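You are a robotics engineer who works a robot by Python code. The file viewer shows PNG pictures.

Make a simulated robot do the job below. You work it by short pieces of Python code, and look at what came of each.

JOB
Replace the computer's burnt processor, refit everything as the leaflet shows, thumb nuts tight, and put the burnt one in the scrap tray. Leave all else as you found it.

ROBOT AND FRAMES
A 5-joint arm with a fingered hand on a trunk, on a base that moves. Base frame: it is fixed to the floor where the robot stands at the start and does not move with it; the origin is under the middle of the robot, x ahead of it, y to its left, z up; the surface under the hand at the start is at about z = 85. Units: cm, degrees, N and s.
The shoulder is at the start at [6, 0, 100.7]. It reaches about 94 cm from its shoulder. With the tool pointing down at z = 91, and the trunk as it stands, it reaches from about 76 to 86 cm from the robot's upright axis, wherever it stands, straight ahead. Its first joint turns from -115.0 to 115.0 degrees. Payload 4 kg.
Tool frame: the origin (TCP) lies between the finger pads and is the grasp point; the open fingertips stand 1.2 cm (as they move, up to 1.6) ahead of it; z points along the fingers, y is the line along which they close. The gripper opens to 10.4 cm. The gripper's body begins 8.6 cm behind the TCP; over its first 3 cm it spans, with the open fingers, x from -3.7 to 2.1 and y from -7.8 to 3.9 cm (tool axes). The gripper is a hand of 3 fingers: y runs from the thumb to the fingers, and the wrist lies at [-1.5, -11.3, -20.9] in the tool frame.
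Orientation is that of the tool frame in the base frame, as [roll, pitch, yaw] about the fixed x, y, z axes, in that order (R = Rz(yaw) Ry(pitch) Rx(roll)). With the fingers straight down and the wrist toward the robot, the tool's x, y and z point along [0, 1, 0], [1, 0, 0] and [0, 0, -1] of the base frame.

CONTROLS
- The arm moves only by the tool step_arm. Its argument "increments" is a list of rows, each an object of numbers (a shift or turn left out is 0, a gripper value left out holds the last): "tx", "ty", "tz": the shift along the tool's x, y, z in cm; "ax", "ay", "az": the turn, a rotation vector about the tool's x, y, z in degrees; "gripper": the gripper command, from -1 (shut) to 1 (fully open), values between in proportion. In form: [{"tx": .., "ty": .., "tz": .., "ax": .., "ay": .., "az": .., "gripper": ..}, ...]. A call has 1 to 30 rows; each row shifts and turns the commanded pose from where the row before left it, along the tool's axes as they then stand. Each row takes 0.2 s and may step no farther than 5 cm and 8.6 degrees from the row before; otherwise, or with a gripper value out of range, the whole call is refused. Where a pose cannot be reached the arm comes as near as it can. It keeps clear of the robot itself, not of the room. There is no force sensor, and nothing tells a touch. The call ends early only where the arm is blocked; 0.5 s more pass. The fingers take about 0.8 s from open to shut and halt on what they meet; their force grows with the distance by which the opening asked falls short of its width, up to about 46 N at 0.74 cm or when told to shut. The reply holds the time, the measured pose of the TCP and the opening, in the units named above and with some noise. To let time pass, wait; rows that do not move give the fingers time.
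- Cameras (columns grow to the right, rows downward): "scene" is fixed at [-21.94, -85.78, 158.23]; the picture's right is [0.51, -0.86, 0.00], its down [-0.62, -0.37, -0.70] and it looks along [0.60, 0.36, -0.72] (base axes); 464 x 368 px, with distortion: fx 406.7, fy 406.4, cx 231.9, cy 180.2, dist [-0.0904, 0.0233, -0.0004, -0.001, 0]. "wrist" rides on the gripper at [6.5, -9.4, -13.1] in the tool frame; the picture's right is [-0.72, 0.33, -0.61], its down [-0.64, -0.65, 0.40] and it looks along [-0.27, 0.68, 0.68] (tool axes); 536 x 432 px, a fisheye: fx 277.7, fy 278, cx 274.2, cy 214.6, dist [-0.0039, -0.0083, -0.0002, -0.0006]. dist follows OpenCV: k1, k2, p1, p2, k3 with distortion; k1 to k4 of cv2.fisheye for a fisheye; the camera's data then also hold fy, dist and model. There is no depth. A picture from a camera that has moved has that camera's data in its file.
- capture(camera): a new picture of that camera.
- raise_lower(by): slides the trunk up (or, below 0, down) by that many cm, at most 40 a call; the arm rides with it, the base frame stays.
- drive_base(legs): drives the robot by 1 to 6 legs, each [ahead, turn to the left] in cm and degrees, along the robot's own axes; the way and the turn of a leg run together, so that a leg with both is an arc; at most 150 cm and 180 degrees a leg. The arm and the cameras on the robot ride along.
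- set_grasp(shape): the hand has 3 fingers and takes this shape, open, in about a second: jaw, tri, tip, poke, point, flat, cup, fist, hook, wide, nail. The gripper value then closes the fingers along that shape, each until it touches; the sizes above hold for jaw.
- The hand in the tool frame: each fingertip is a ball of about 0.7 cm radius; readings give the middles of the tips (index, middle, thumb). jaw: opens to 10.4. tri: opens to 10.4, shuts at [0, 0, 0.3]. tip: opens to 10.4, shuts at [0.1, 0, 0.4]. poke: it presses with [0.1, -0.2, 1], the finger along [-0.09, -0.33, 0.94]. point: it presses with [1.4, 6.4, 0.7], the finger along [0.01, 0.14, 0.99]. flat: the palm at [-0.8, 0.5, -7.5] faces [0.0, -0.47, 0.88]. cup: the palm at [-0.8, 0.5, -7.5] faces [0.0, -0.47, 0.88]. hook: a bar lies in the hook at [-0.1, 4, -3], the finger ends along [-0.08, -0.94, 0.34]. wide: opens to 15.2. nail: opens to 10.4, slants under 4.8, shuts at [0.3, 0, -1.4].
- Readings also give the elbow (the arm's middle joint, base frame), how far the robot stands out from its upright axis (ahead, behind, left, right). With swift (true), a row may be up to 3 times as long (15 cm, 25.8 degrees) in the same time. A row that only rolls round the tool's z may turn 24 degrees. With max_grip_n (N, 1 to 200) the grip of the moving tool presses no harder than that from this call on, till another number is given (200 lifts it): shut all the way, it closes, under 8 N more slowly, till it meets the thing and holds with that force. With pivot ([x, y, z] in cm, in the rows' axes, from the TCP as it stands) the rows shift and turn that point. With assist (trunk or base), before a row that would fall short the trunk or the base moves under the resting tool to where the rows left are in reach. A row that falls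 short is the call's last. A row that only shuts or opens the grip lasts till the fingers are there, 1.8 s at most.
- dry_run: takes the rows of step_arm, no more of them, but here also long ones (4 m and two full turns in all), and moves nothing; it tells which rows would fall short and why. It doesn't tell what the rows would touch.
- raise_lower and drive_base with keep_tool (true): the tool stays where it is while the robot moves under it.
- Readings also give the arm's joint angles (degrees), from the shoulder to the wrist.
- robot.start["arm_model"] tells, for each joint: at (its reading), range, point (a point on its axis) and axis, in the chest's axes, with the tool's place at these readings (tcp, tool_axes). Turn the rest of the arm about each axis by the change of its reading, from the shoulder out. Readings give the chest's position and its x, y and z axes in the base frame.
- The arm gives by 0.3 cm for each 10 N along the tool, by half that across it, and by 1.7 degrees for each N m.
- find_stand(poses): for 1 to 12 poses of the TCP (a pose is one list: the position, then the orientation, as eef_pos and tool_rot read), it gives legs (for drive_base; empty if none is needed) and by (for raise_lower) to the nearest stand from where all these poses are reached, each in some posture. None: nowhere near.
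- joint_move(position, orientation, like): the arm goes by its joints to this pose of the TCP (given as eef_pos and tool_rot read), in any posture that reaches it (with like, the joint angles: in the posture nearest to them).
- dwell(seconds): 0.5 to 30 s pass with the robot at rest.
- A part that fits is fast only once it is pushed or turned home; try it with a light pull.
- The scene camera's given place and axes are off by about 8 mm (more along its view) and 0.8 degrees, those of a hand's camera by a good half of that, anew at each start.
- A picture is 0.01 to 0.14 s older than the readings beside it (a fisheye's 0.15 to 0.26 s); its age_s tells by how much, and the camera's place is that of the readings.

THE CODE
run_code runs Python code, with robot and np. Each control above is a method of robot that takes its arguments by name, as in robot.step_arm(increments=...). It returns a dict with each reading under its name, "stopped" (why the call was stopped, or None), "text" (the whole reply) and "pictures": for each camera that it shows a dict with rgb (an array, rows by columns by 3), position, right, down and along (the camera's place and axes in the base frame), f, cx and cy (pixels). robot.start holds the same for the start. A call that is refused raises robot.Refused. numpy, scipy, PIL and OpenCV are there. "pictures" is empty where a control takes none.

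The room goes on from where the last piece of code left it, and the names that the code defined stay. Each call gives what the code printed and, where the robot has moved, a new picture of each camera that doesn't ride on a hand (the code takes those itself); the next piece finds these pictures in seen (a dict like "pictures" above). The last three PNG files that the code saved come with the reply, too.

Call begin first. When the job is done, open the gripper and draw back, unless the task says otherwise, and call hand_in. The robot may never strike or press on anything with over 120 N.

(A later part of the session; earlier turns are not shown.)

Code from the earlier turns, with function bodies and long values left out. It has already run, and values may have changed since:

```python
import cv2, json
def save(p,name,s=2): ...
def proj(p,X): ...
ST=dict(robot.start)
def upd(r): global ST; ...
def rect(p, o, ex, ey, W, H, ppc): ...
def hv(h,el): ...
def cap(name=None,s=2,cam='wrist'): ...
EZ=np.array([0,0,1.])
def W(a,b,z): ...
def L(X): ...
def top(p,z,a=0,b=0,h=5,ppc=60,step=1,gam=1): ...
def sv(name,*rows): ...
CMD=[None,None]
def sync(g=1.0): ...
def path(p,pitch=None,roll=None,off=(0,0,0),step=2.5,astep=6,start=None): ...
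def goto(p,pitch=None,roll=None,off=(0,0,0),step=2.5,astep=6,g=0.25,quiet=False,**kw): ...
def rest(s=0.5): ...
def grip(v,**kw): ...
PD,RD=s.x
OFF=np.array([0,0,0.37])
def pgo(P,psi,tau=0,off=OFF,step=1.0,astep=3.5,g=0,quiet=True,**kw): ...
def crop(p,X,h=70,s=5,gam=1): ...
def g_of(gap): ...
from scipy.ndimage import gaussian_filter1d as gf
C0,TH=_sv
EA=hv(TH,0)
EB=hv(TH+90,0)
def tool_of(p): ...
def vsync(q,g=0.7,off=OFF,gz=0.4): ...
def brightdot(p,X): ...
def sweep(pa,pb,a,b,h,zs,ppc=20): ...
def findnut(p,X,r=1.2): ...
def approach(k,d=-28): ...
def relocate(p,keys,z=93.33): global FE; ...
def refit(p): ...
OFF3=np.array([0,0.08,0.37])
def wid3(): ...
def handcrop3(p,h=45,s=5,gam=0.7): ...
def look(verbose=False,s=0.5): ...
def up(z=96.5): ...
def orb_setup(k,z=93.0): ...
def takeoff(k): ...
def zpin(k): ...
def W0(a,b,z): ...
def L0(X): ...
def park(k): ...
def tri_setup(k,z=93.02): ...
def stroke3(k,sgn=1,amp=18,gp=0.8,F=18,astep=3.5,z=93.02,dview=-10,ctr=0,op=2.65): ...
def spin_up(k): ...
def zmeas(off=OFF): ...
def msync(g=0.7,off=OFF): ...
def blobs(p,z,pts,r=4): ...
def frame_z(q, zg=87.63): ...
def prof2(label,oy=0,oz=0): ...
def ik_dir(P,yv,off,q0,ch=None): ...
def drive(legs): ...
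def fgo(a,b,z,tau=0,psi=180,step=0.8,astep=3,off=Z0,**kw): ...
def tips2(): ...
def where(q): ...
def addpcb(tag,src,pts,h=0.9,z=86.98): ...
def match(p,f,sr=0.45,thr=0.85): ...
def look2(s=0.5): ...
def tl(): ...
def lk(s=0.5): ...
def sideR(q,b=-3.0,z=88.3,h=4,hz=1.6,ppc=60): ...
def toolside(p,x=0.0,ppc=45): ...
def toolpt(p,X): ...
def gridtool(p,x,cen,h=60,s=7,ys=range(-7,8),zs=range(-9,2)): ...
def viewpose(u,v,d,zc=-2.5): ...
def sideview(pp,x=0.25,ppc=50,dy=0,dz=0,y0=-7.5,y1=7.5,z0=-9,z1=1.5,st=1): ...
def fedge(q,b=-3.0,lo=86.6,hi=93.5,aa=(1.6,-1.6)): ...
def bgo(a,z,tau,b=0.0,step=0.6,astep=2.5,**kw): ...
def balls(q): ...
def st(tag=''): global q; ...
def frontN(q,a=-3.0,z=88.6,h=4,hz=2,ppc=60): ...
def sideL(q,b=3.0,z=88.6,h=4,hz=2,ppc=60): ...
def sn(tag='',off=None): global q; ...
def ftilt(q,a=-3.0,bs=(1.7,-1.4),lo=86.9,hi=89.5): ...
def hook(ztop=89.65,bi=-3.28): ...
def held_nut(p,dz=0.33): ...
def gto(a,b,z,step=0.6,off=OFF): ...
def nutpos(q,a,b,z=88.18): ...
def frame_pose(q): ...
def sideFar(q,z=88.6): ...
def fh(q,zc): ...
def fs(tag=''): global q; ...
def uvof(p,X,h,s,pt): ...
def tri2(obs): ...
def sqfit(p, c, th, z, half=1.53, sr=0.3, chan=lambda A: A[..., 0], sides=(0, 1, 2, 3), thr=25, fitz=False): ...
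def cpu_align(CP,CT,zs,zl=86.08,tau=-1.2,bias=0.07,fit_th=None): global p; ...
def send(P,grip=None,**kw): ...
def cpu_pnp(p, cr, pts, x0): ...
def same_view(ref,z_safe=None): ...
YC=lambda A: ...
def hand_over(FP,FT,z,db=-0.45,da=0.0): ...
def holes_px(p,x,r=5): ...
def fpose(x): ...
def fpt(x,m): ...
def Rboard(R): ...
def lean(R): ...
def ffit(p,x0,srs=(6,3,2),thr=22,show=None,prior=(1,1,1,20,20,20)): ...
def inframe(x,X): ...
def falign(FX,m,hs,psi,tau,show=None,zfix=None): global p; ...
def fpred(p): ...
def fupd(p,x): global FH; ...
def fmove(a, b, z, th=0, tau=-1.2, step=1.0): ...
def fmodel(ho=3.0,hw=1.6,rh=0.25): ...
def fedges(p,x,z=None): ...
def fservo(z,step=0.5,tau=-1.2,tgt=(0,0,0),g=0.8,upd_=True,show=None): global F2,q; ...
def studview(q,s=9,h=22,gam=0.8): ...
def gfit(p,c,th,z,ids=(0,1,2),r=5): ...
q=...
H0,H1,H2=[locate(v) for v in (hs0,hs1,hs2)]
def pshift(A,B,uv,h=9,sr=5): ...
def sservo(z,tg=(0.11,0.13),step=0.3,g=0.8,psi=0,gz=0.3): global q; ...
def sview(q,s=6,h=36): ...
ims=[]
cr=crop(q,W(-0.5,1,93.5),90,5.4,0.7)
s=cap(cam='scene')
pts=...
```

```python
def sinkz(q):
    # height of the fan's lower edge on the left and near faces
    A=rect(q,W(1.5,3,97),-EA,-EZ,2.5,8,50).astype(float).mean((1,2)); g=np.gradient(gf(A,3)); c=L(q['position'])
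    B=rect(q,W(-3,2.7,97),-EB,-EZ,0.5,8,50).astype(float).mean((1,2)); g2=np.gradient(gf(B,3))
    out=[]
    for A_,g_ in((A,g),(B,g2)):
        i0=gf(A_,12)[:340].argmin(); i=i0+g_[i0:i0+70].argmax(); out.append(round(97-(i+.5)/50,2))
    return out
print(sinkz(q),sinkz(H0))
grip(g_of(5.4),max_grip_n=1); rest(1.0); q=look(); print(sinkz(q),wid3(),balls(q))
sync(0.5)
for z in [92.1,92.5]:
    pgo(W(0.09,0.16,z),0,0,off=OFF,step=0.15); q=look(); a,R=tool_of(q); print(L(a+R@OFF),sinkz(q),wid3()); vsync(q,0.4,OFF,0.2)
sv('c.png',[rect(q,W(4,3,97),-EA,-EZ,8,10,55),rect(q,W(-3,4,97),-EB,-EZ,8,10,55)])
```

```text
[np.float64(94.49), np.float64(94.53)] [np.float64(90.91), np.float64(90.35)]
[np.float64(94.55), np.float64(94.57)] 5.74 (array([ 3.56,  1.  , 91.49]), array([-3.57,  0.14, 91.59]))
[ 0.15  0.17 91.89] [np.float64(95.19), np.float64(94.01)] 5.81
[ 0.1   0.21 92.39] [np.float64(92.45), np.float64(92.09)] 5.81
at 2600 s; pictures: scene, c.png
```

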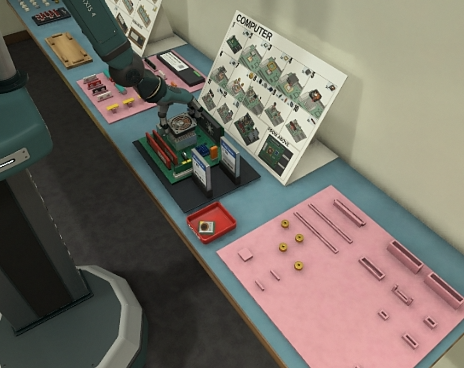

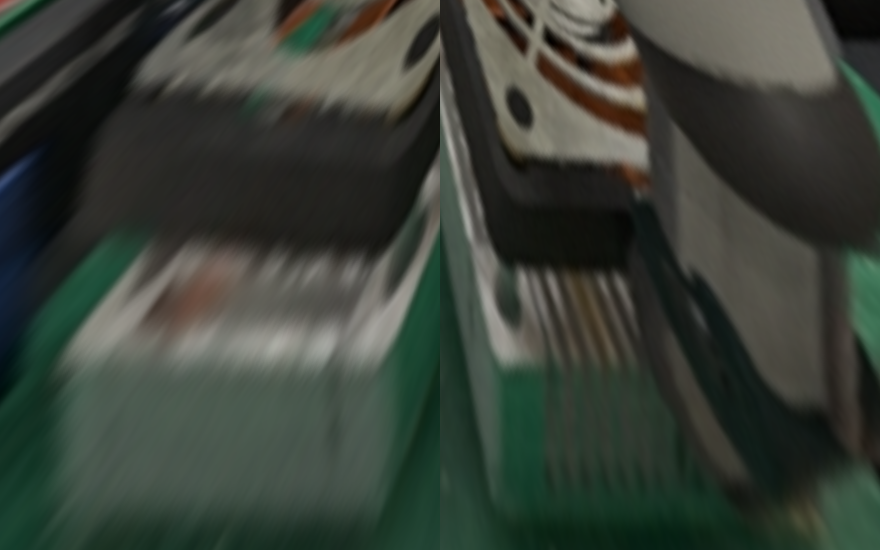

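```python
cr=crop(q,W(-0.5,1,92.5),90,5.4,0.7); save(cr[0],'c.png',1); print(cr[1],balls(q),np.array(ST['fingertips']))
s=cap(cam='scene'); save(crop(s,W(0,0,92),40,10,0.8)[0],'b.png',1)
```

```text
(np.int64(158), np.int64(178), 5.4) (array([ 3.56,  1.08, 92.38]), array([-3.57,  0.23, 92.4 ])) [[ 0.88  3.46  0.4 ]
 [-0.72  3.62  0.36]
 [ 0.02 -3.67  0.33]]
at 2600 s; pictures: c.png, b.png
```

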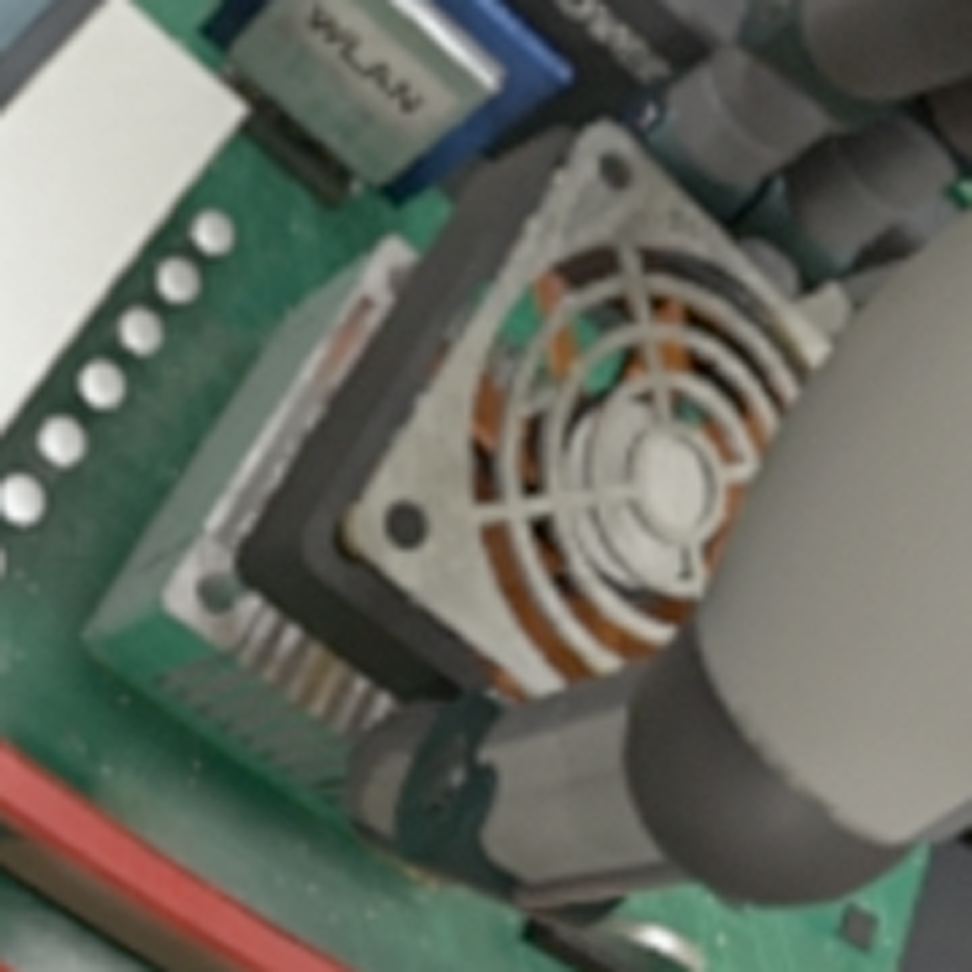

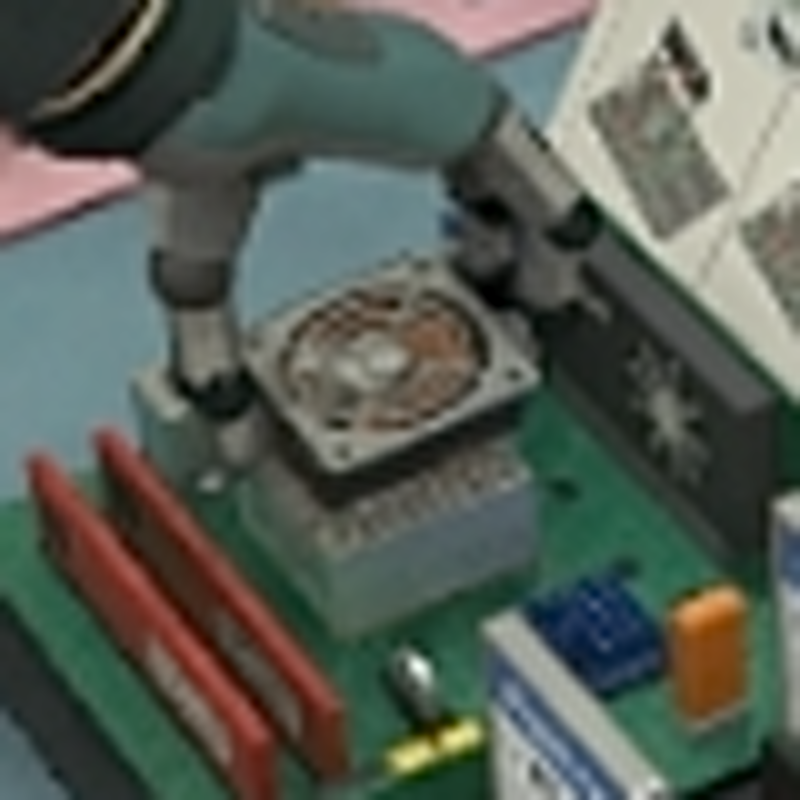

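```python
pts=[((-2.5,2.5,0),(405,525)),((2.5,2.5,0),(615,170)),((-2.9,2.9,0),(343,535)),((2.9,2.9,0),(606,120)),((0,0,0),(672,488))]
print('guard',cpu_pnp(q,cr,pts,[0,0,94,0,0,0]))
pts=[((-2.9,2.9,0),(303,540)),((2.9,2.9,0),(563,125)),((-2.9,2.9,-1.5),(241,557)),((2.9,2.9,-1.5),(470,165))]
print('fan',cpu_pnp(q,cr,pts,[0,0,94,0,0,0]))
cr2=crop(q,W(-2.5,2.5,92),36,12,0.55); cr3=crop(q,W(2.5,2.5,93),36,12,0.55)
for c_ in(cr2,cr3):
    for aa in(-2.5,2.5):
        for z in (90.5,92.7):
            u=proj(q,W(aa,2.5,z))[0]; cv2.drawMarker(c_[0],(int((u[0]-c_[1][0]+.5)*12),int((u[1]-c_[1][1]+.5)*12)),(255,0,0),cv2.MARKER_CROSS,12,1)
sv('c.png',[cr2[0],cr3[0]])
```

```text
guard (array([-0.06, -0.28, 94.  ,  6.64, -4.17, -1.48]), array([-1. ,  0.3, -0. , -0.2,  0.9, -0.3,  0. ,  0.1,  0.1,  0.1]))
fan (array([ 0.09, -0.1 , 93.43,  5.42, -4.75,  0.59]), array([ 0.9,  0.2, -1.4, -0.1, -1. , -0.1,  1.5,  0. ]))
at 2600 s; pictures: c.png
```

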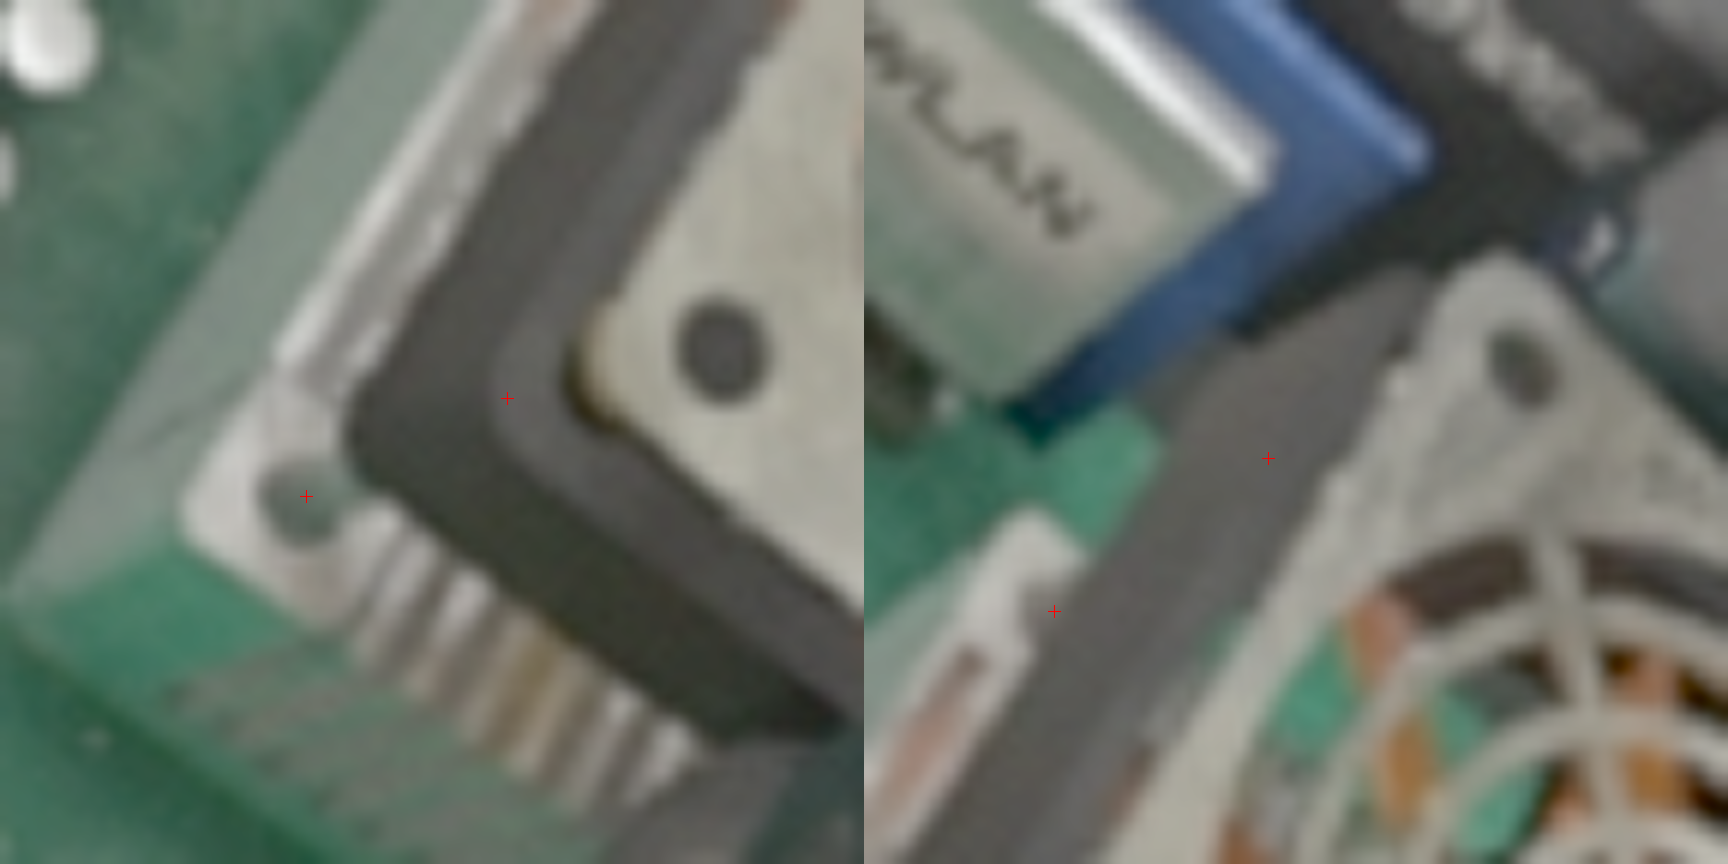

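```python
grip(g_of(5.4),max_grip_n=3); rest(0.5); q=look(); print(wid3(),balls(q)); ims=[crop(q,tool_of(q)[0],100,2.4,0.8)[0]]
for z in [93.0,93.8]:
    pgo(W(0.1,0.18,z),0,0,off=OFF,step=0.12); q=look(); a,R=tool_of(q); print(L(a+R@OFF),wid3(),np.array(ST['fingertips'])[:,1]); vsync(q,0.4,OFF,0.2); ims.append(crop(q,a,100,2.4,0.8)[0])
sv('c.png',ims)
```

```text
5.64 (array([ 3.59,  1.01, 92.37]), array([-3.42,  0.21, 92.42]))
[ 0.1   0.14 92.9 ] 5.82 [ 3.49  3.55 -3.7 ]
[ 0.08  0.23 93.73] 5.61 [ 3.34  3.44 -3.62]
at 2606 s; pictures: scene, c.png
```

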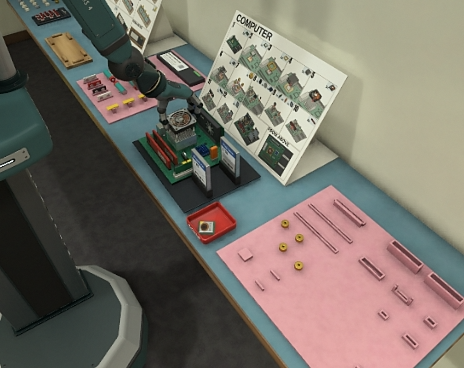

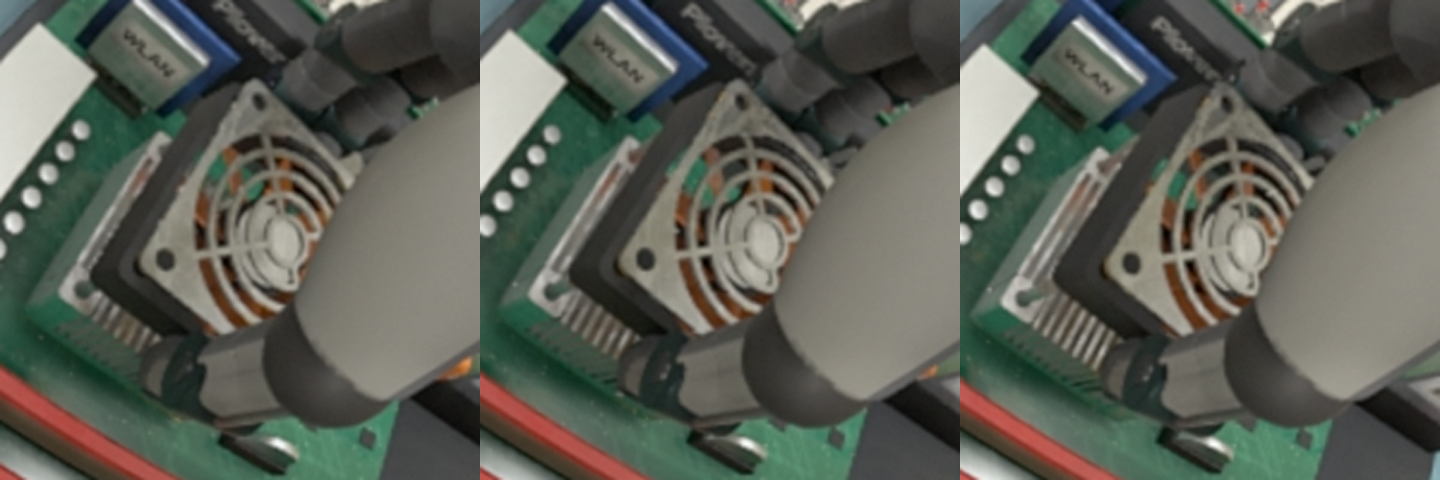

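```python
pgo(W(0.1,0.18,94.8),0,2,off=OFF,step=0.15); q=look(); a,R=tool_of(q); print(L(a+R@OFF),wid3(),np.array(ST['fingertips'])[:,1])
cr=crop(q,a,90,5.4,0.7); save(cr[0],'c.png',1); print(cr[1])
s=cap(cam='scene'); save(crop(s,W(0,0,94),40,10,0.8)[0],'b.png',1)
```

```text
[-0.04  0.19 94.83] 5.71 [ 3.38  3.5  -3.67]
(np.int64(174), np.int64(177), 5.4)
at 2608 s; pictures: scene, c.png, b.png
```

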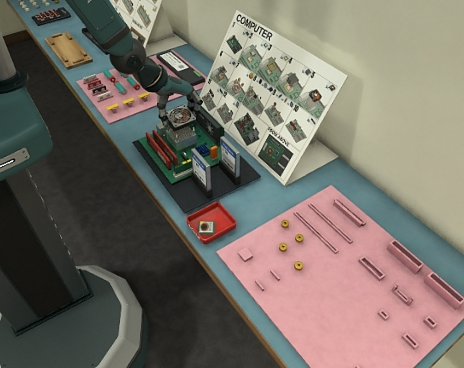

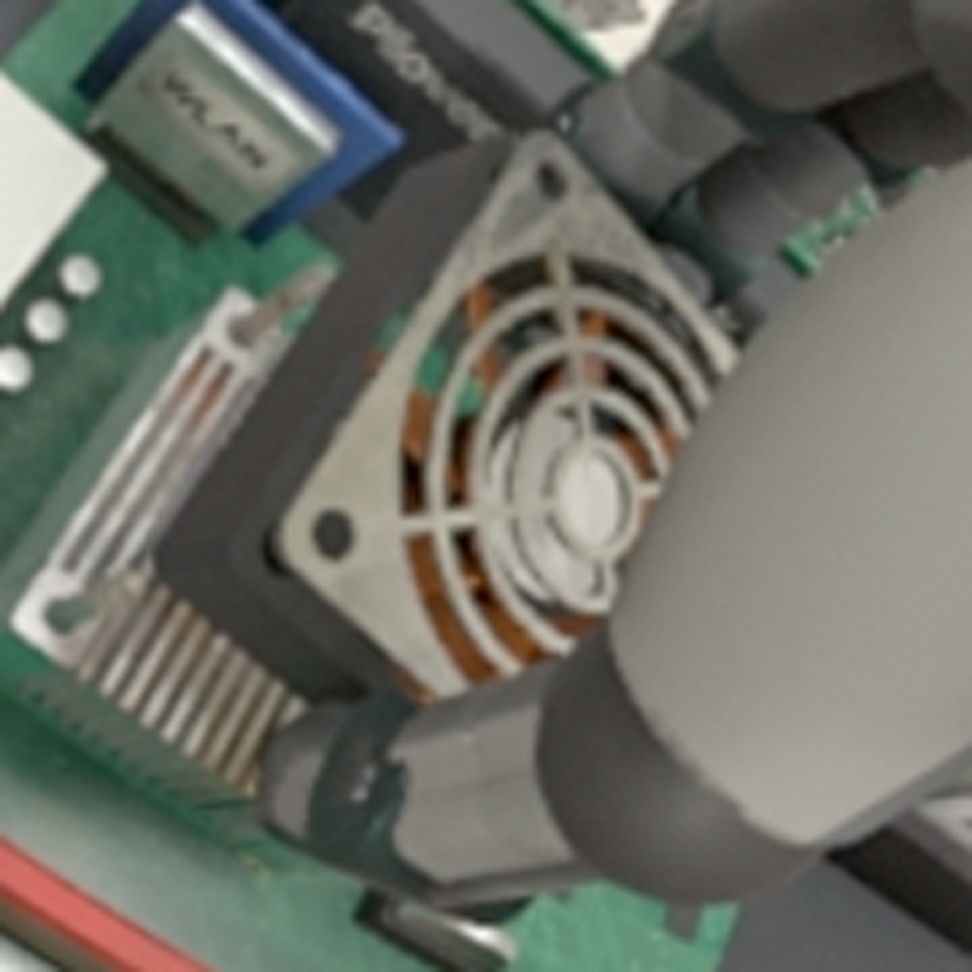

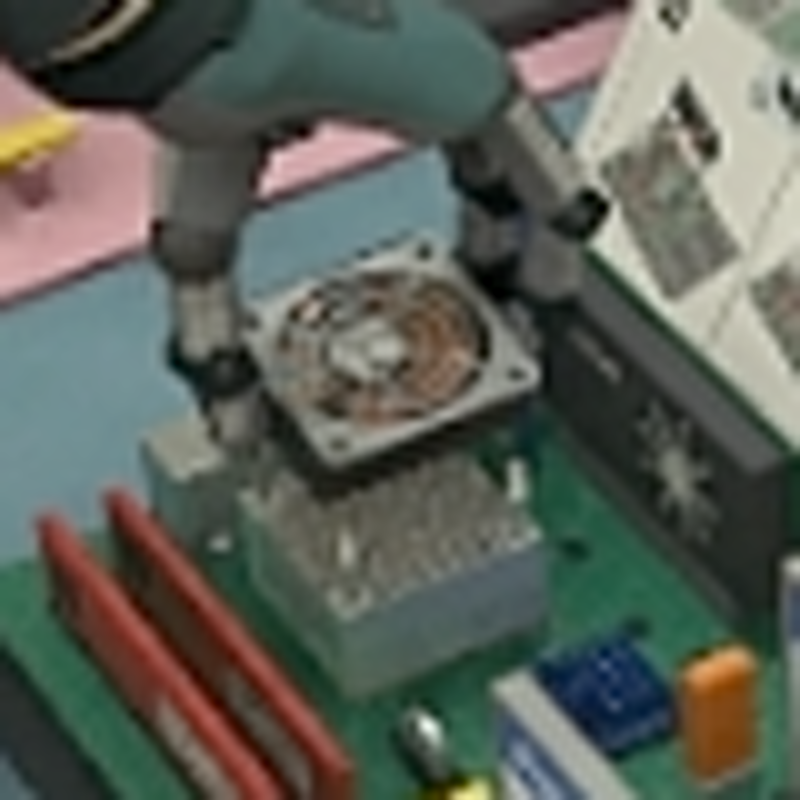

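```python
pts=[((-2.5,2.5,0),(334,535)),((2.5,2.5,0),(552,181)),((-2.9,2.9,0),(277,548)),((2.9,2.9,0),(541,132)),((0,0,0),(590,503))]
print('guard',cpu_pnp(q,cr,pts,[0,0,96,0,0,0]))
pts=[((-2.9,2.9,0),(232,548)),((2.9,2.9,0),(503,133)),((-2.9,2.9,-1.5),(158,556)),((2.9,2.9,-1.5),(400,175))]
print('fan',cpu_pnp(q,cr,pts,[0,0,96,0,0,0]))
```

```text
guard (array([-0.09, -0.46, 96.32, 10.84, -2.68, -1.92]), array([-0.7,  0.7, -0.5,  0. ,  0.6, -0.6,  0.4, -0.1,  0.2, -0.1]))
fan (array([-0.22, -0.18, 96.07,  9.17, -1.18, -1.27]), array([ 0.9, -0.3, -1.5,  0.5, -1. ,  0.4,  1.6, -0.6]))
at 2608 s; pictures: none, as the robot has not moved
```

```python
pgo(W(0.1,0.18,95.6),12,2,off=OFF,step=0.2,astep=1.5); rest(); p=cap(); a,R=tool_of(p); print(lean(R),wid3()); ims=[crop(p,a,100,2.4,0.8)[0]]
pgo(W(-2,0.18,101),12,2,off=OFF,step=0.6); rest(); p=cap(); a,R=tool_of(p); print(lean(R),wid3()); ims.append(crop(p,a,100,2.4,0.8)[0])
sv('c.png',ims)
```

```text
-8.6 5.71
-8.6 5.71
at 2614 s; pictures: scene, c.png
```

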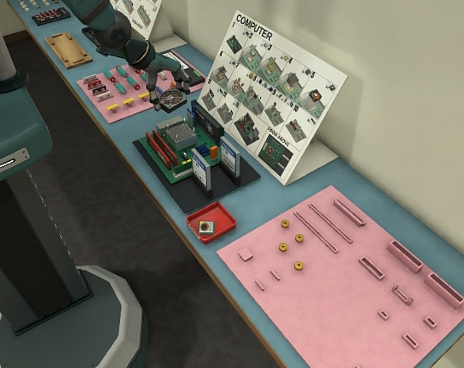

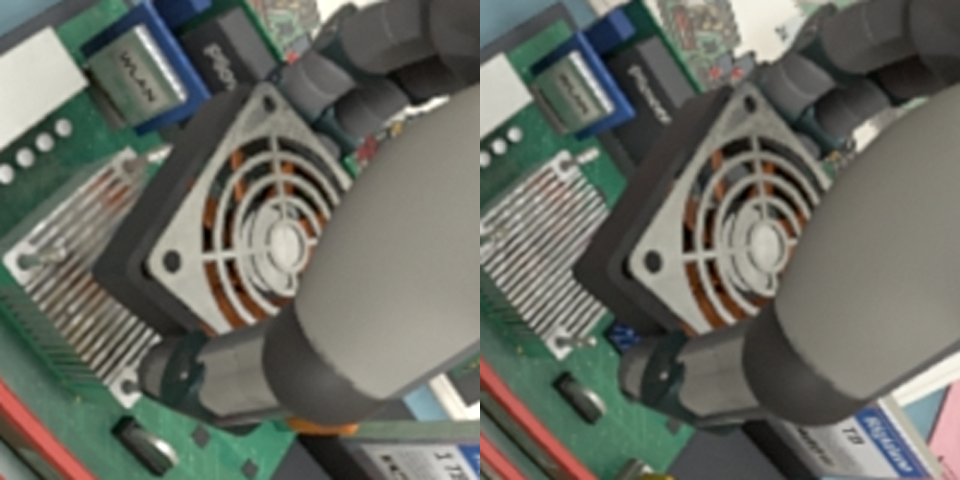

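```python
drive([[45,0]]); p=cap(); a,R=tool_of(p); print(L(a+R@OFF),lean(R),wid3()); ims=[crop(p,a,100,2.4,0.8)[0]]
send(path(W(-3,-57,101),off=OFF,step=1.0)); send(path(W(-3,-57,88),off=OFF,step=0.8)); rest(); p=cap('w0.png',1.6); a,R=tool_of(p); print(L(a+R@OFF),Rboard(R),lean(R),wid3(),balls(p)); ims.append(crop(p,a,100,2.4,0.8)[0])
sv('c.png',ims)
```

```text
shoulder [-50.55 -46.36 122.55] heading -88.85
[ -1.03 -45.64 100.94] -8.6 5.71
[ -3.16 -57.03  88.19] [[ 0.02  0.99 -0.15]
 [ 1.   -0.03 -0.04]
 [-0.04 -0.15 -0.99]] -8.5 5.71 (array([  0.23, -56.29,  87.94]), array([ -6.82, -56.92,  88.44]))
at 2624 s; pictures: scene, w0.png, c.png
```

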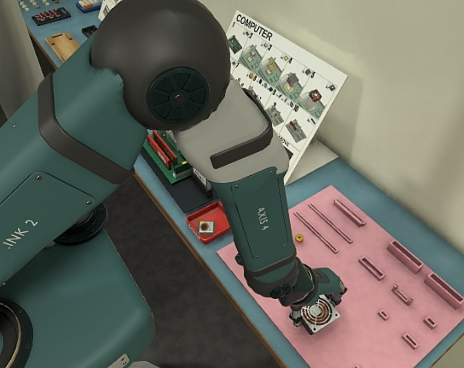

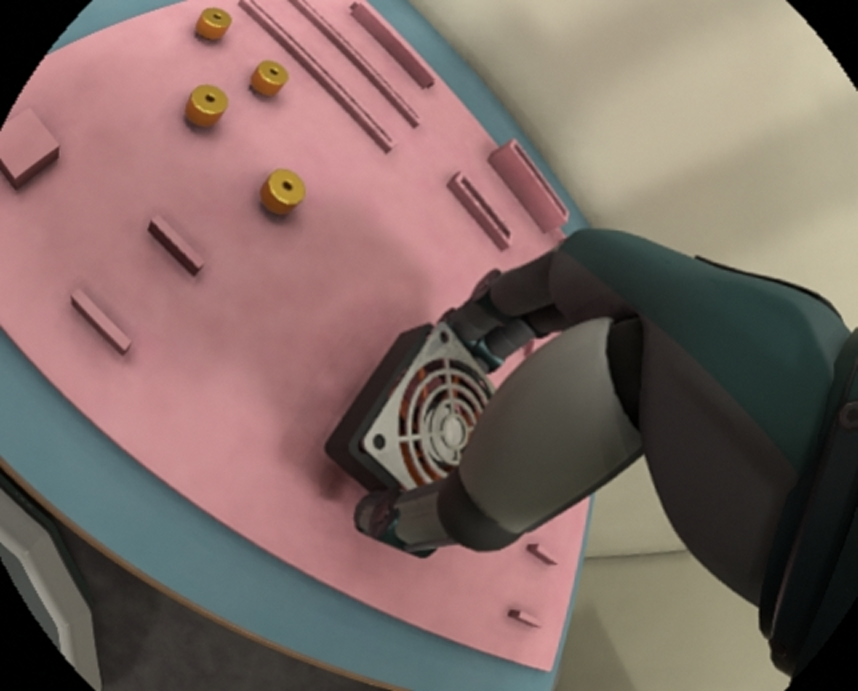

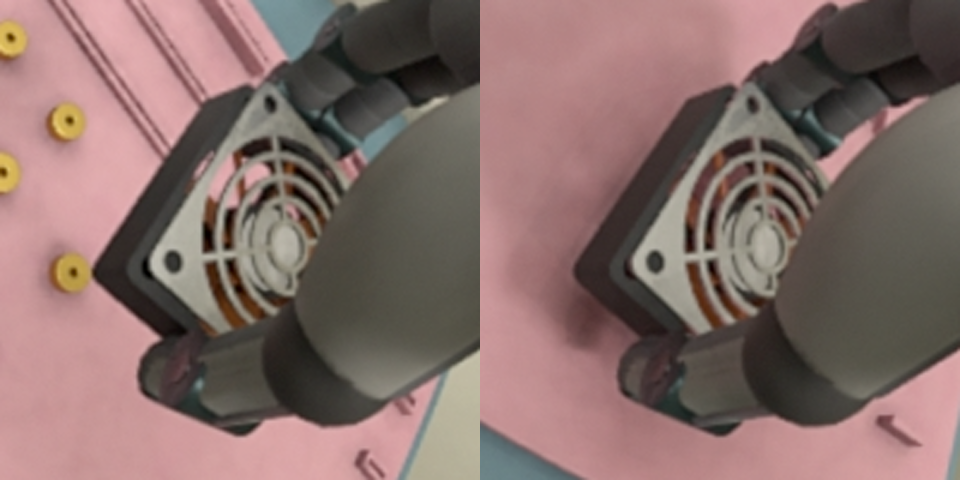

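```python
send(path(W(-3,-57,86.5),off=OFF,step=0.25)); rest(); p=cap(); a,R=tool_of(p); print(L(a+R@OFF),balls(p),wid3()); ims=[crop(p,a,100,2.4,0.8)[0]]
for gp in [5.85,6.2,6.9]:
    grip(g_of(gp)); rest(); p=cap(); a,R=tool_of(p); print(gp,wid3())
    if gp>6: ims.append(crop(p,a,100,2.4,0.8)[0])
sv('c.png',ims)
```

```text
[ -3.24 -57.13  86.69] (array([  0.23, -56.49,  86.39]), array([ -6.9 , -57.01,  86.92])) 5.75
5.85 6.01
6.2 6.4
6.9 7.01
at 2630 s; pictures: scene, c.png
```

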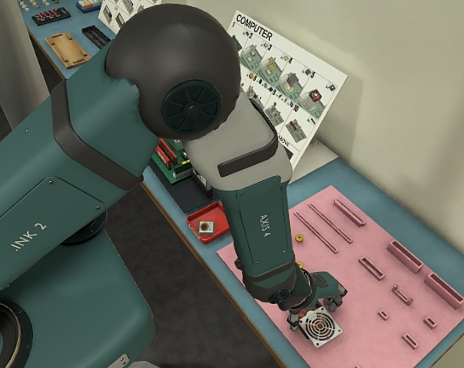

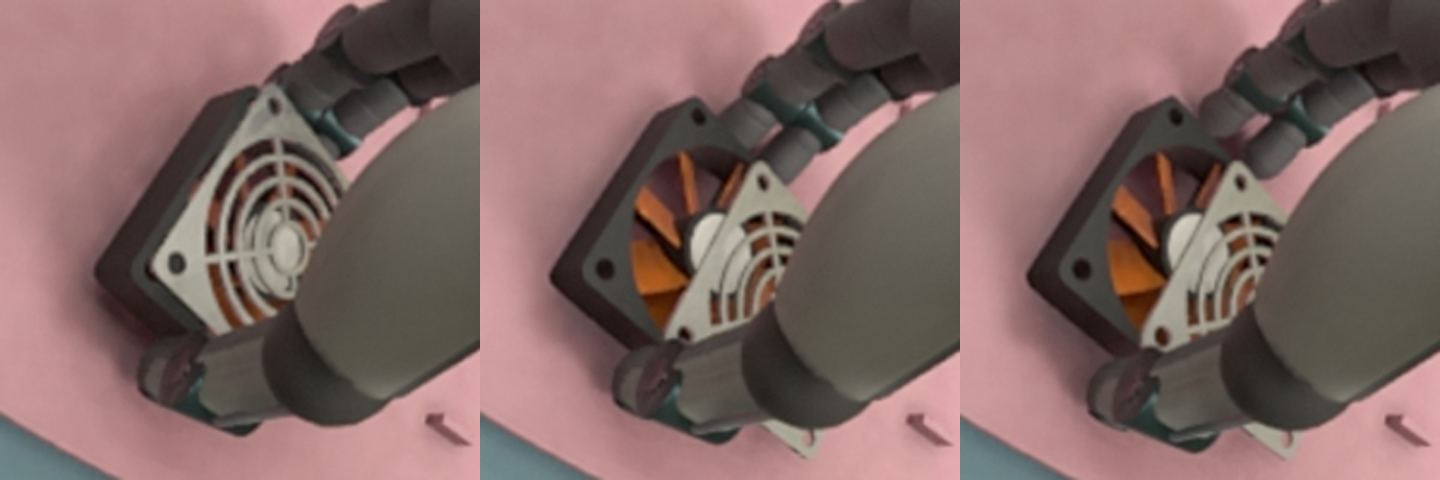

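```python
grip(g_of(7.6))
send(path(W(-3.1,-57,89.5),off=OFF,step=0.4)); send(path(W(-3,-57,94),off=OFF,step=1.2))
goto(W(2,-64,95),PD,RD,off=OFF,quiet=True); rest(); p=cap('w0.png',1.6); pG1=p
save(top(p,87.3,-3,-58.5,6,75,1),'t.png',1); cr=crop(p,W(-3,-58.5,87),75,6,0.8); save(cr[0],'c.png',1); print(cr[1])
```

```text
(np.int64(53), np.int64(255), 6)
at 2636 s; pictures: scene, w0.png, t.png, c.png
```

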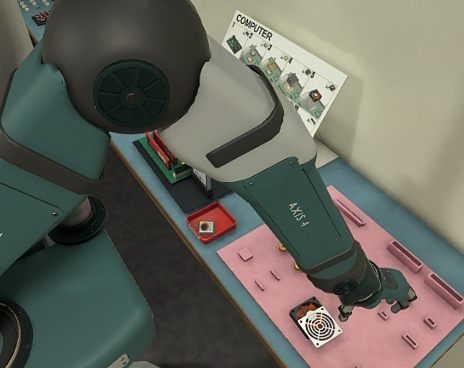

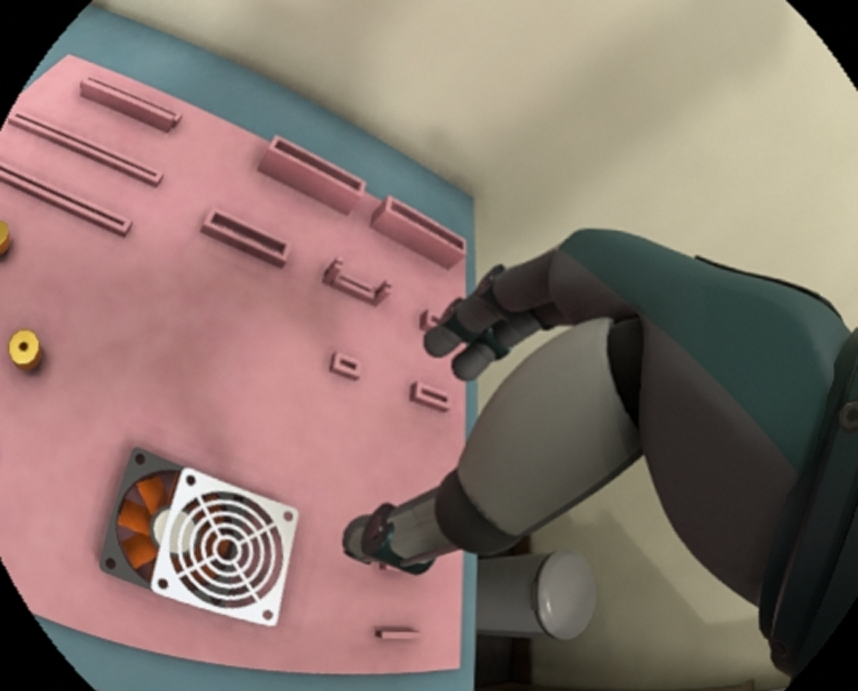

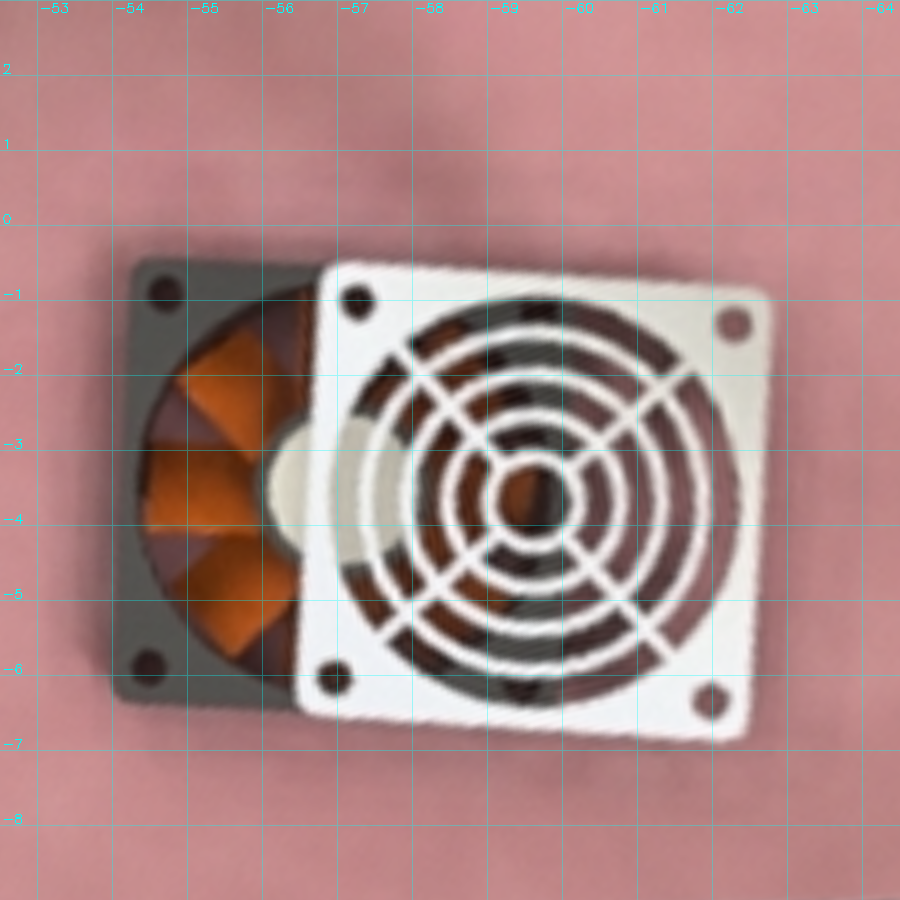

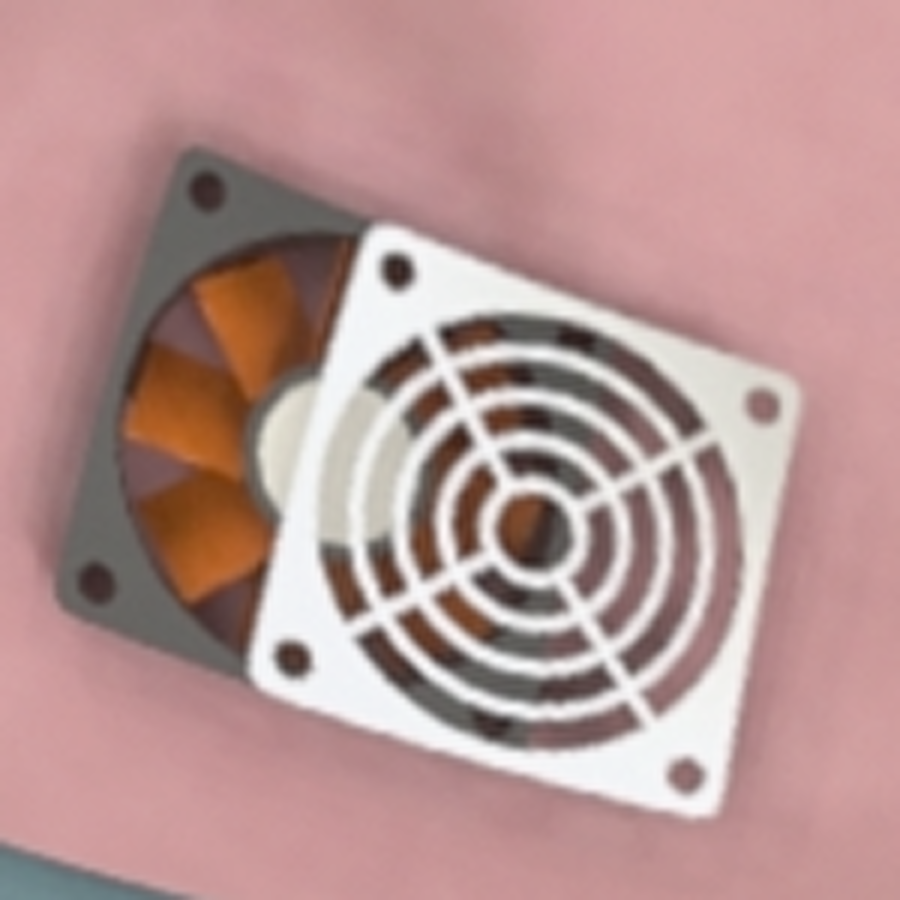

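```python
goto(W(-3,-58,99),PD,RD,off=OFF,quiet=True)
drive([[10.5,0]])
upd(robot.set_grasp(shape='tip')); sync(); grip(g_of(2.6),max_grip_n=6); ft=np.array(ST['fingertips']); print(ft); BC=(ft[0]+ft[2])/2
goto(W(-3.6,-64.3,93),PD,RD,off=BC,quiet=True); rest(); p=cap()
GP,GT,s_=gfit(p,(-3.65,-59.62),-3.5,87.3,(0,1,2),6); FPn,FTn,s2=gfit(p,(-3.52,-57.08),-2.7,87.18,(0,1),6); print(GP,GT,s_,FPn,FTn,s2)
save(top(p,87.3,-3,-58.5,6,75,1),'t.png',1)
```

```text
shoulder [-50.26 -56.83 122.44] heading -88.82
[[-0.04  1.97  0.41]
 [-0.88 -0.43 -4.72]
 [-0.01 -2.13  0.29]]
[ -3.58 -59.63] -2.85 1.0133 [ -3.49 -57.08] -2.63 1.0005
at 2643 s; pictures: scene, t.png
```

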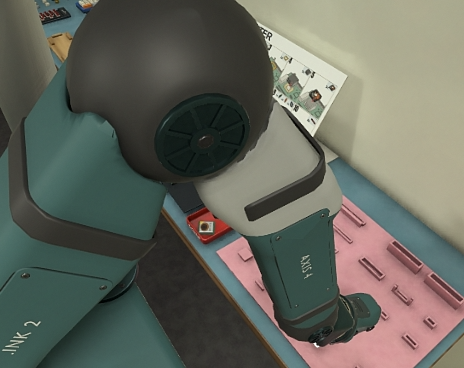

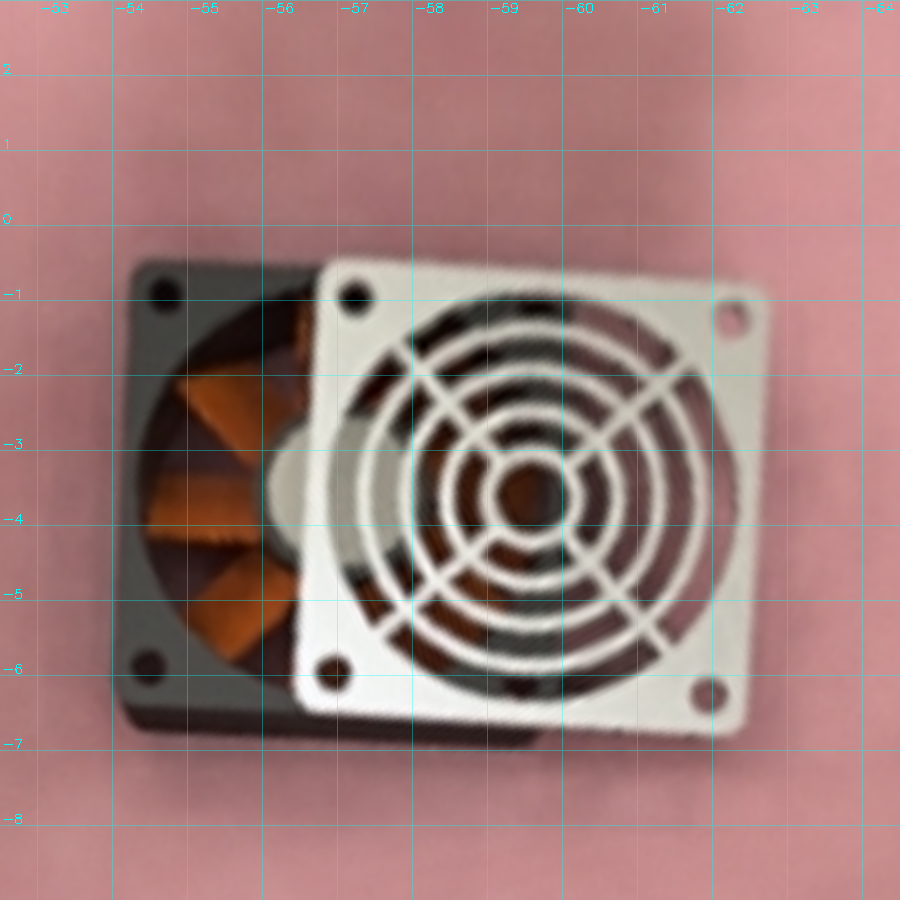

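```python
FTn=-2.65
def fan_pt(x,y,z): return W(*FPn,z)+hv(TH+FTn,0)*x+hv(TH+FTn+90,0)*y
tauB=float(np.degrees(np.arctan2(-(ft[0,2]-ft[2,2]),ft[0,1]-ft[2,1]))); print(tauB)
pgo(fan_pt(0,-7.0,89.5),FTn,tauB,off=BC,step=1.0); pgo(fan_pt(0,-7.0,87.2),FTn,tauB,off=BC,step=0.5); rest(); p=cap(); print(balls(p)); vsync(p,0.7,BC,0.7)
pgo(fan_pt(0,-6.6,87.2),FTn,tauB,off=BC,step=0.2); rest(); p=cap(); print(balls(p)); vsync(p,0.5,BC,0.5); ims=[top(p,87.3,-3.5,-58.8,5,45,1)]
for y in [-5.4,-4.2]:
    pgo(fan_pt(0,y,87.2),FTn,tauB,off=BC,step=0.15); rest(); p=cap(); print(balls(p)); vsync(p,0.5,BC,0.5); ims.append(top(p,87.3,-3.5,-58.8,5,45,1))
sv('c.png',ims)
```

```text
-1.6764710468067519
(array([ -1.75, -64.12,  87.17]), array([ -5.85, -63.9 ,  87.18]))
(array([ -1.93, -63.8 ,  87.11]), array([ -6.03, -63.58,  87.11]))
(array([ -1.88, -62.67,  87.36]), array([ -5.97, -62.46,  87.36]))
(array([ -1.44, -61.49,  87.28]), array([ -5.54, -61.26,  87.28]))
at 2653 s; pictures: scene, c.png
```

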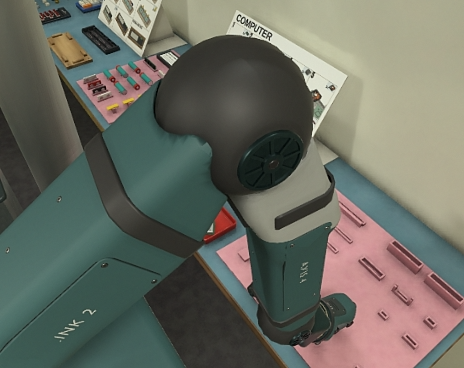

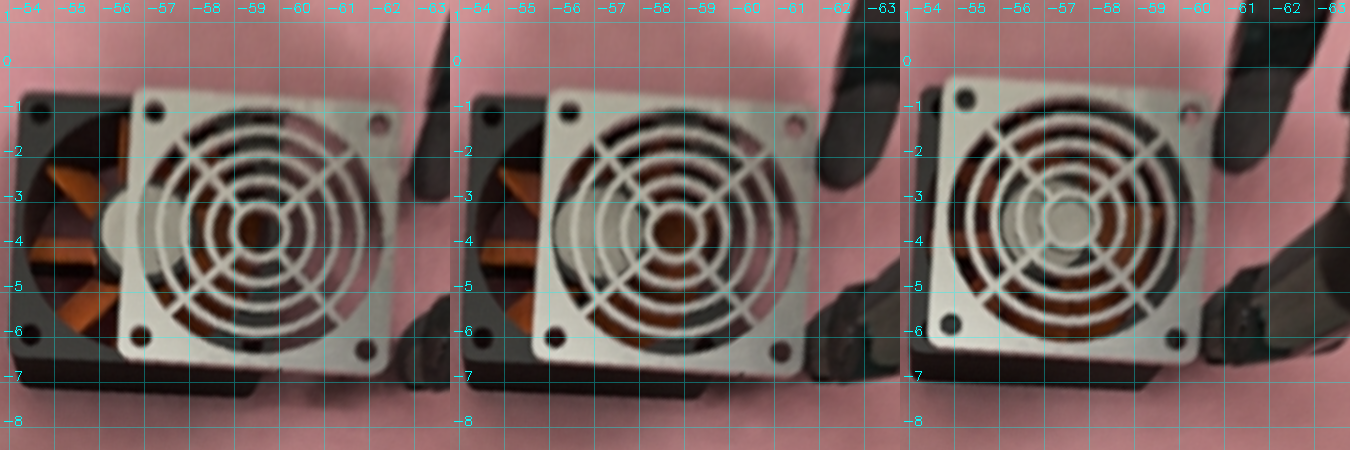

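```python
pgo(fan_pt(-0.1,-3.5,87.18),FTn,tauB,off=BC,step=0.1); rest(); p=cap(); print(balls(p)); ims=[top(p,87.3,-3.5,-57.3,4,60,1)]
pgo(fan_pt(-0.1,-4.8,87.25),FTn,tauB,off=BC,step=0.3); pgo(fan_pt(0,-5,92),FTn,tauB,off=BC,step=1.0)
goto(W(5.5,-63.3,93),PD,RD,off=OFF,quiet=True); rest(); p=cap(); print(L(p['position'])); ims.append(top(p,87.3,-3.5,-57,4,60,1,0.7)); pG2=p
sv('c.png',ims); print(gfit(p,FPn,FTn,87.3,(0,1,2,3),6))
```

```text
(array([ -1.61, -60.8 ,  87.22]), array([ -5.71, -60.56,  87.23]))
[ -2.43 -56.35 106.08]
(array([ -3.59, -56.89]), -4.19, 1.0037)
at 2660 s; pictures: scene, c.png
```

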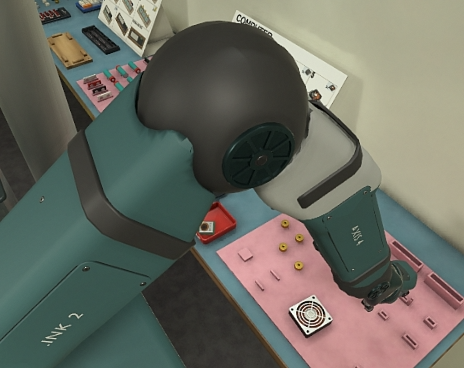

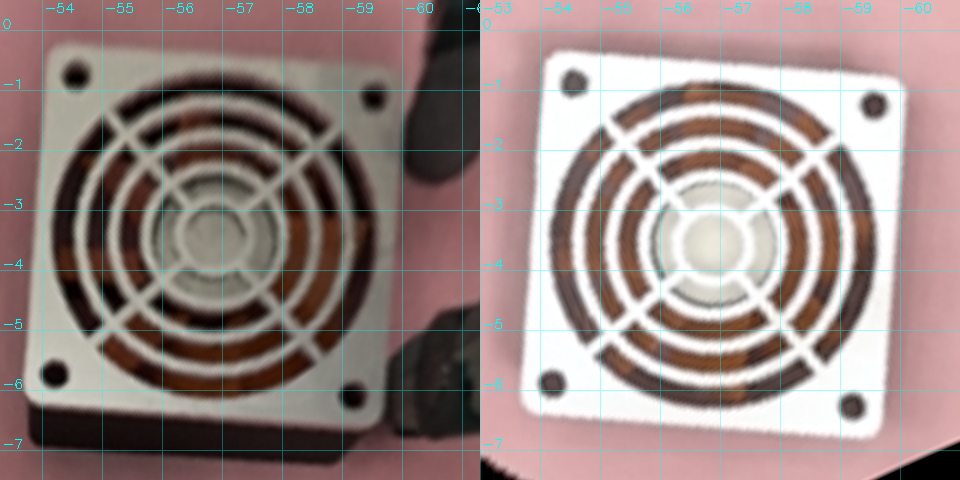

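```python
goto(W(-3,-57,99),PD,RD,off=OFF,quiet=True)
drive([[-1.5,0]])
upd(robot.set_grasp(shape='tri')); sync(); grip(g_of(6.8),max_grip_n=6)
SP,STh=np.array([-3.59,-56.89]),-4.2
pgo(hand_over(SP,STh,92,0.1),STh,-1.0,off=OFF3,step=1.5); rest(); p=cap(); SP,STh,s_=gfit(p,SP,STh,87.3,(0,1,2),6); print(SP,STh,s_)
for z,st_ in [(89.5,0.8),(88.0,0.5),(86.55,0.3)]:
    tg=hand_over(SP,STh,z,0.0,0.0); pgo(tg,STh,-1.0,off=OFF3,step=st_); rest(); p=cap(); a,R=tool_of(p); c_,t_,s_=gfit(p,SP,STh,87.3,(0,1),6); e=L(a+R@OFF3)-L(hand_over(c_,STh,z,0,0))
    print(z,c_,t_,s_,'e',e,lean(R),wid3(),balls(p))
    if z>87: CMD[0]=CMD[0]+0.8*(EA*e[0]+EB*e[1])+EZ*0.4*e[2]
sv('c.png',[crop(p,a,100,3,0.8)[0]])
```

```text
shoulder [-50.36 -55.44 122.43] heading -88.81
[ -3.36 -56.82] -4.05 1.0038
89.5 [ -3.5  -56.79] -4.05 1.0072 e [-0.06  0.21  0.05] 0.5 6.92 (array([  0.45, -56.02,  89.6 ]), array([ -7.88, -56.32,  89.55]))
88.0 [ -3.52 -56.75] -4.11 0.997 e [ 0.17 -0.06 -0.15] 0.5 6.92 (array([  0.66, -56.26,  87.9 ]), array([ -7.66, -56.54,  87.86]))
86.55 [ -3.46 -56.91] -4.1 1.0005 e [-0.06  0.07  0.12] 0.4 6.92 (array([  0.48, -56.29,  86.71]), array([ -7.84, -56.58,  86.67]))
at 2672 s; pictures: scene, c.png
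```

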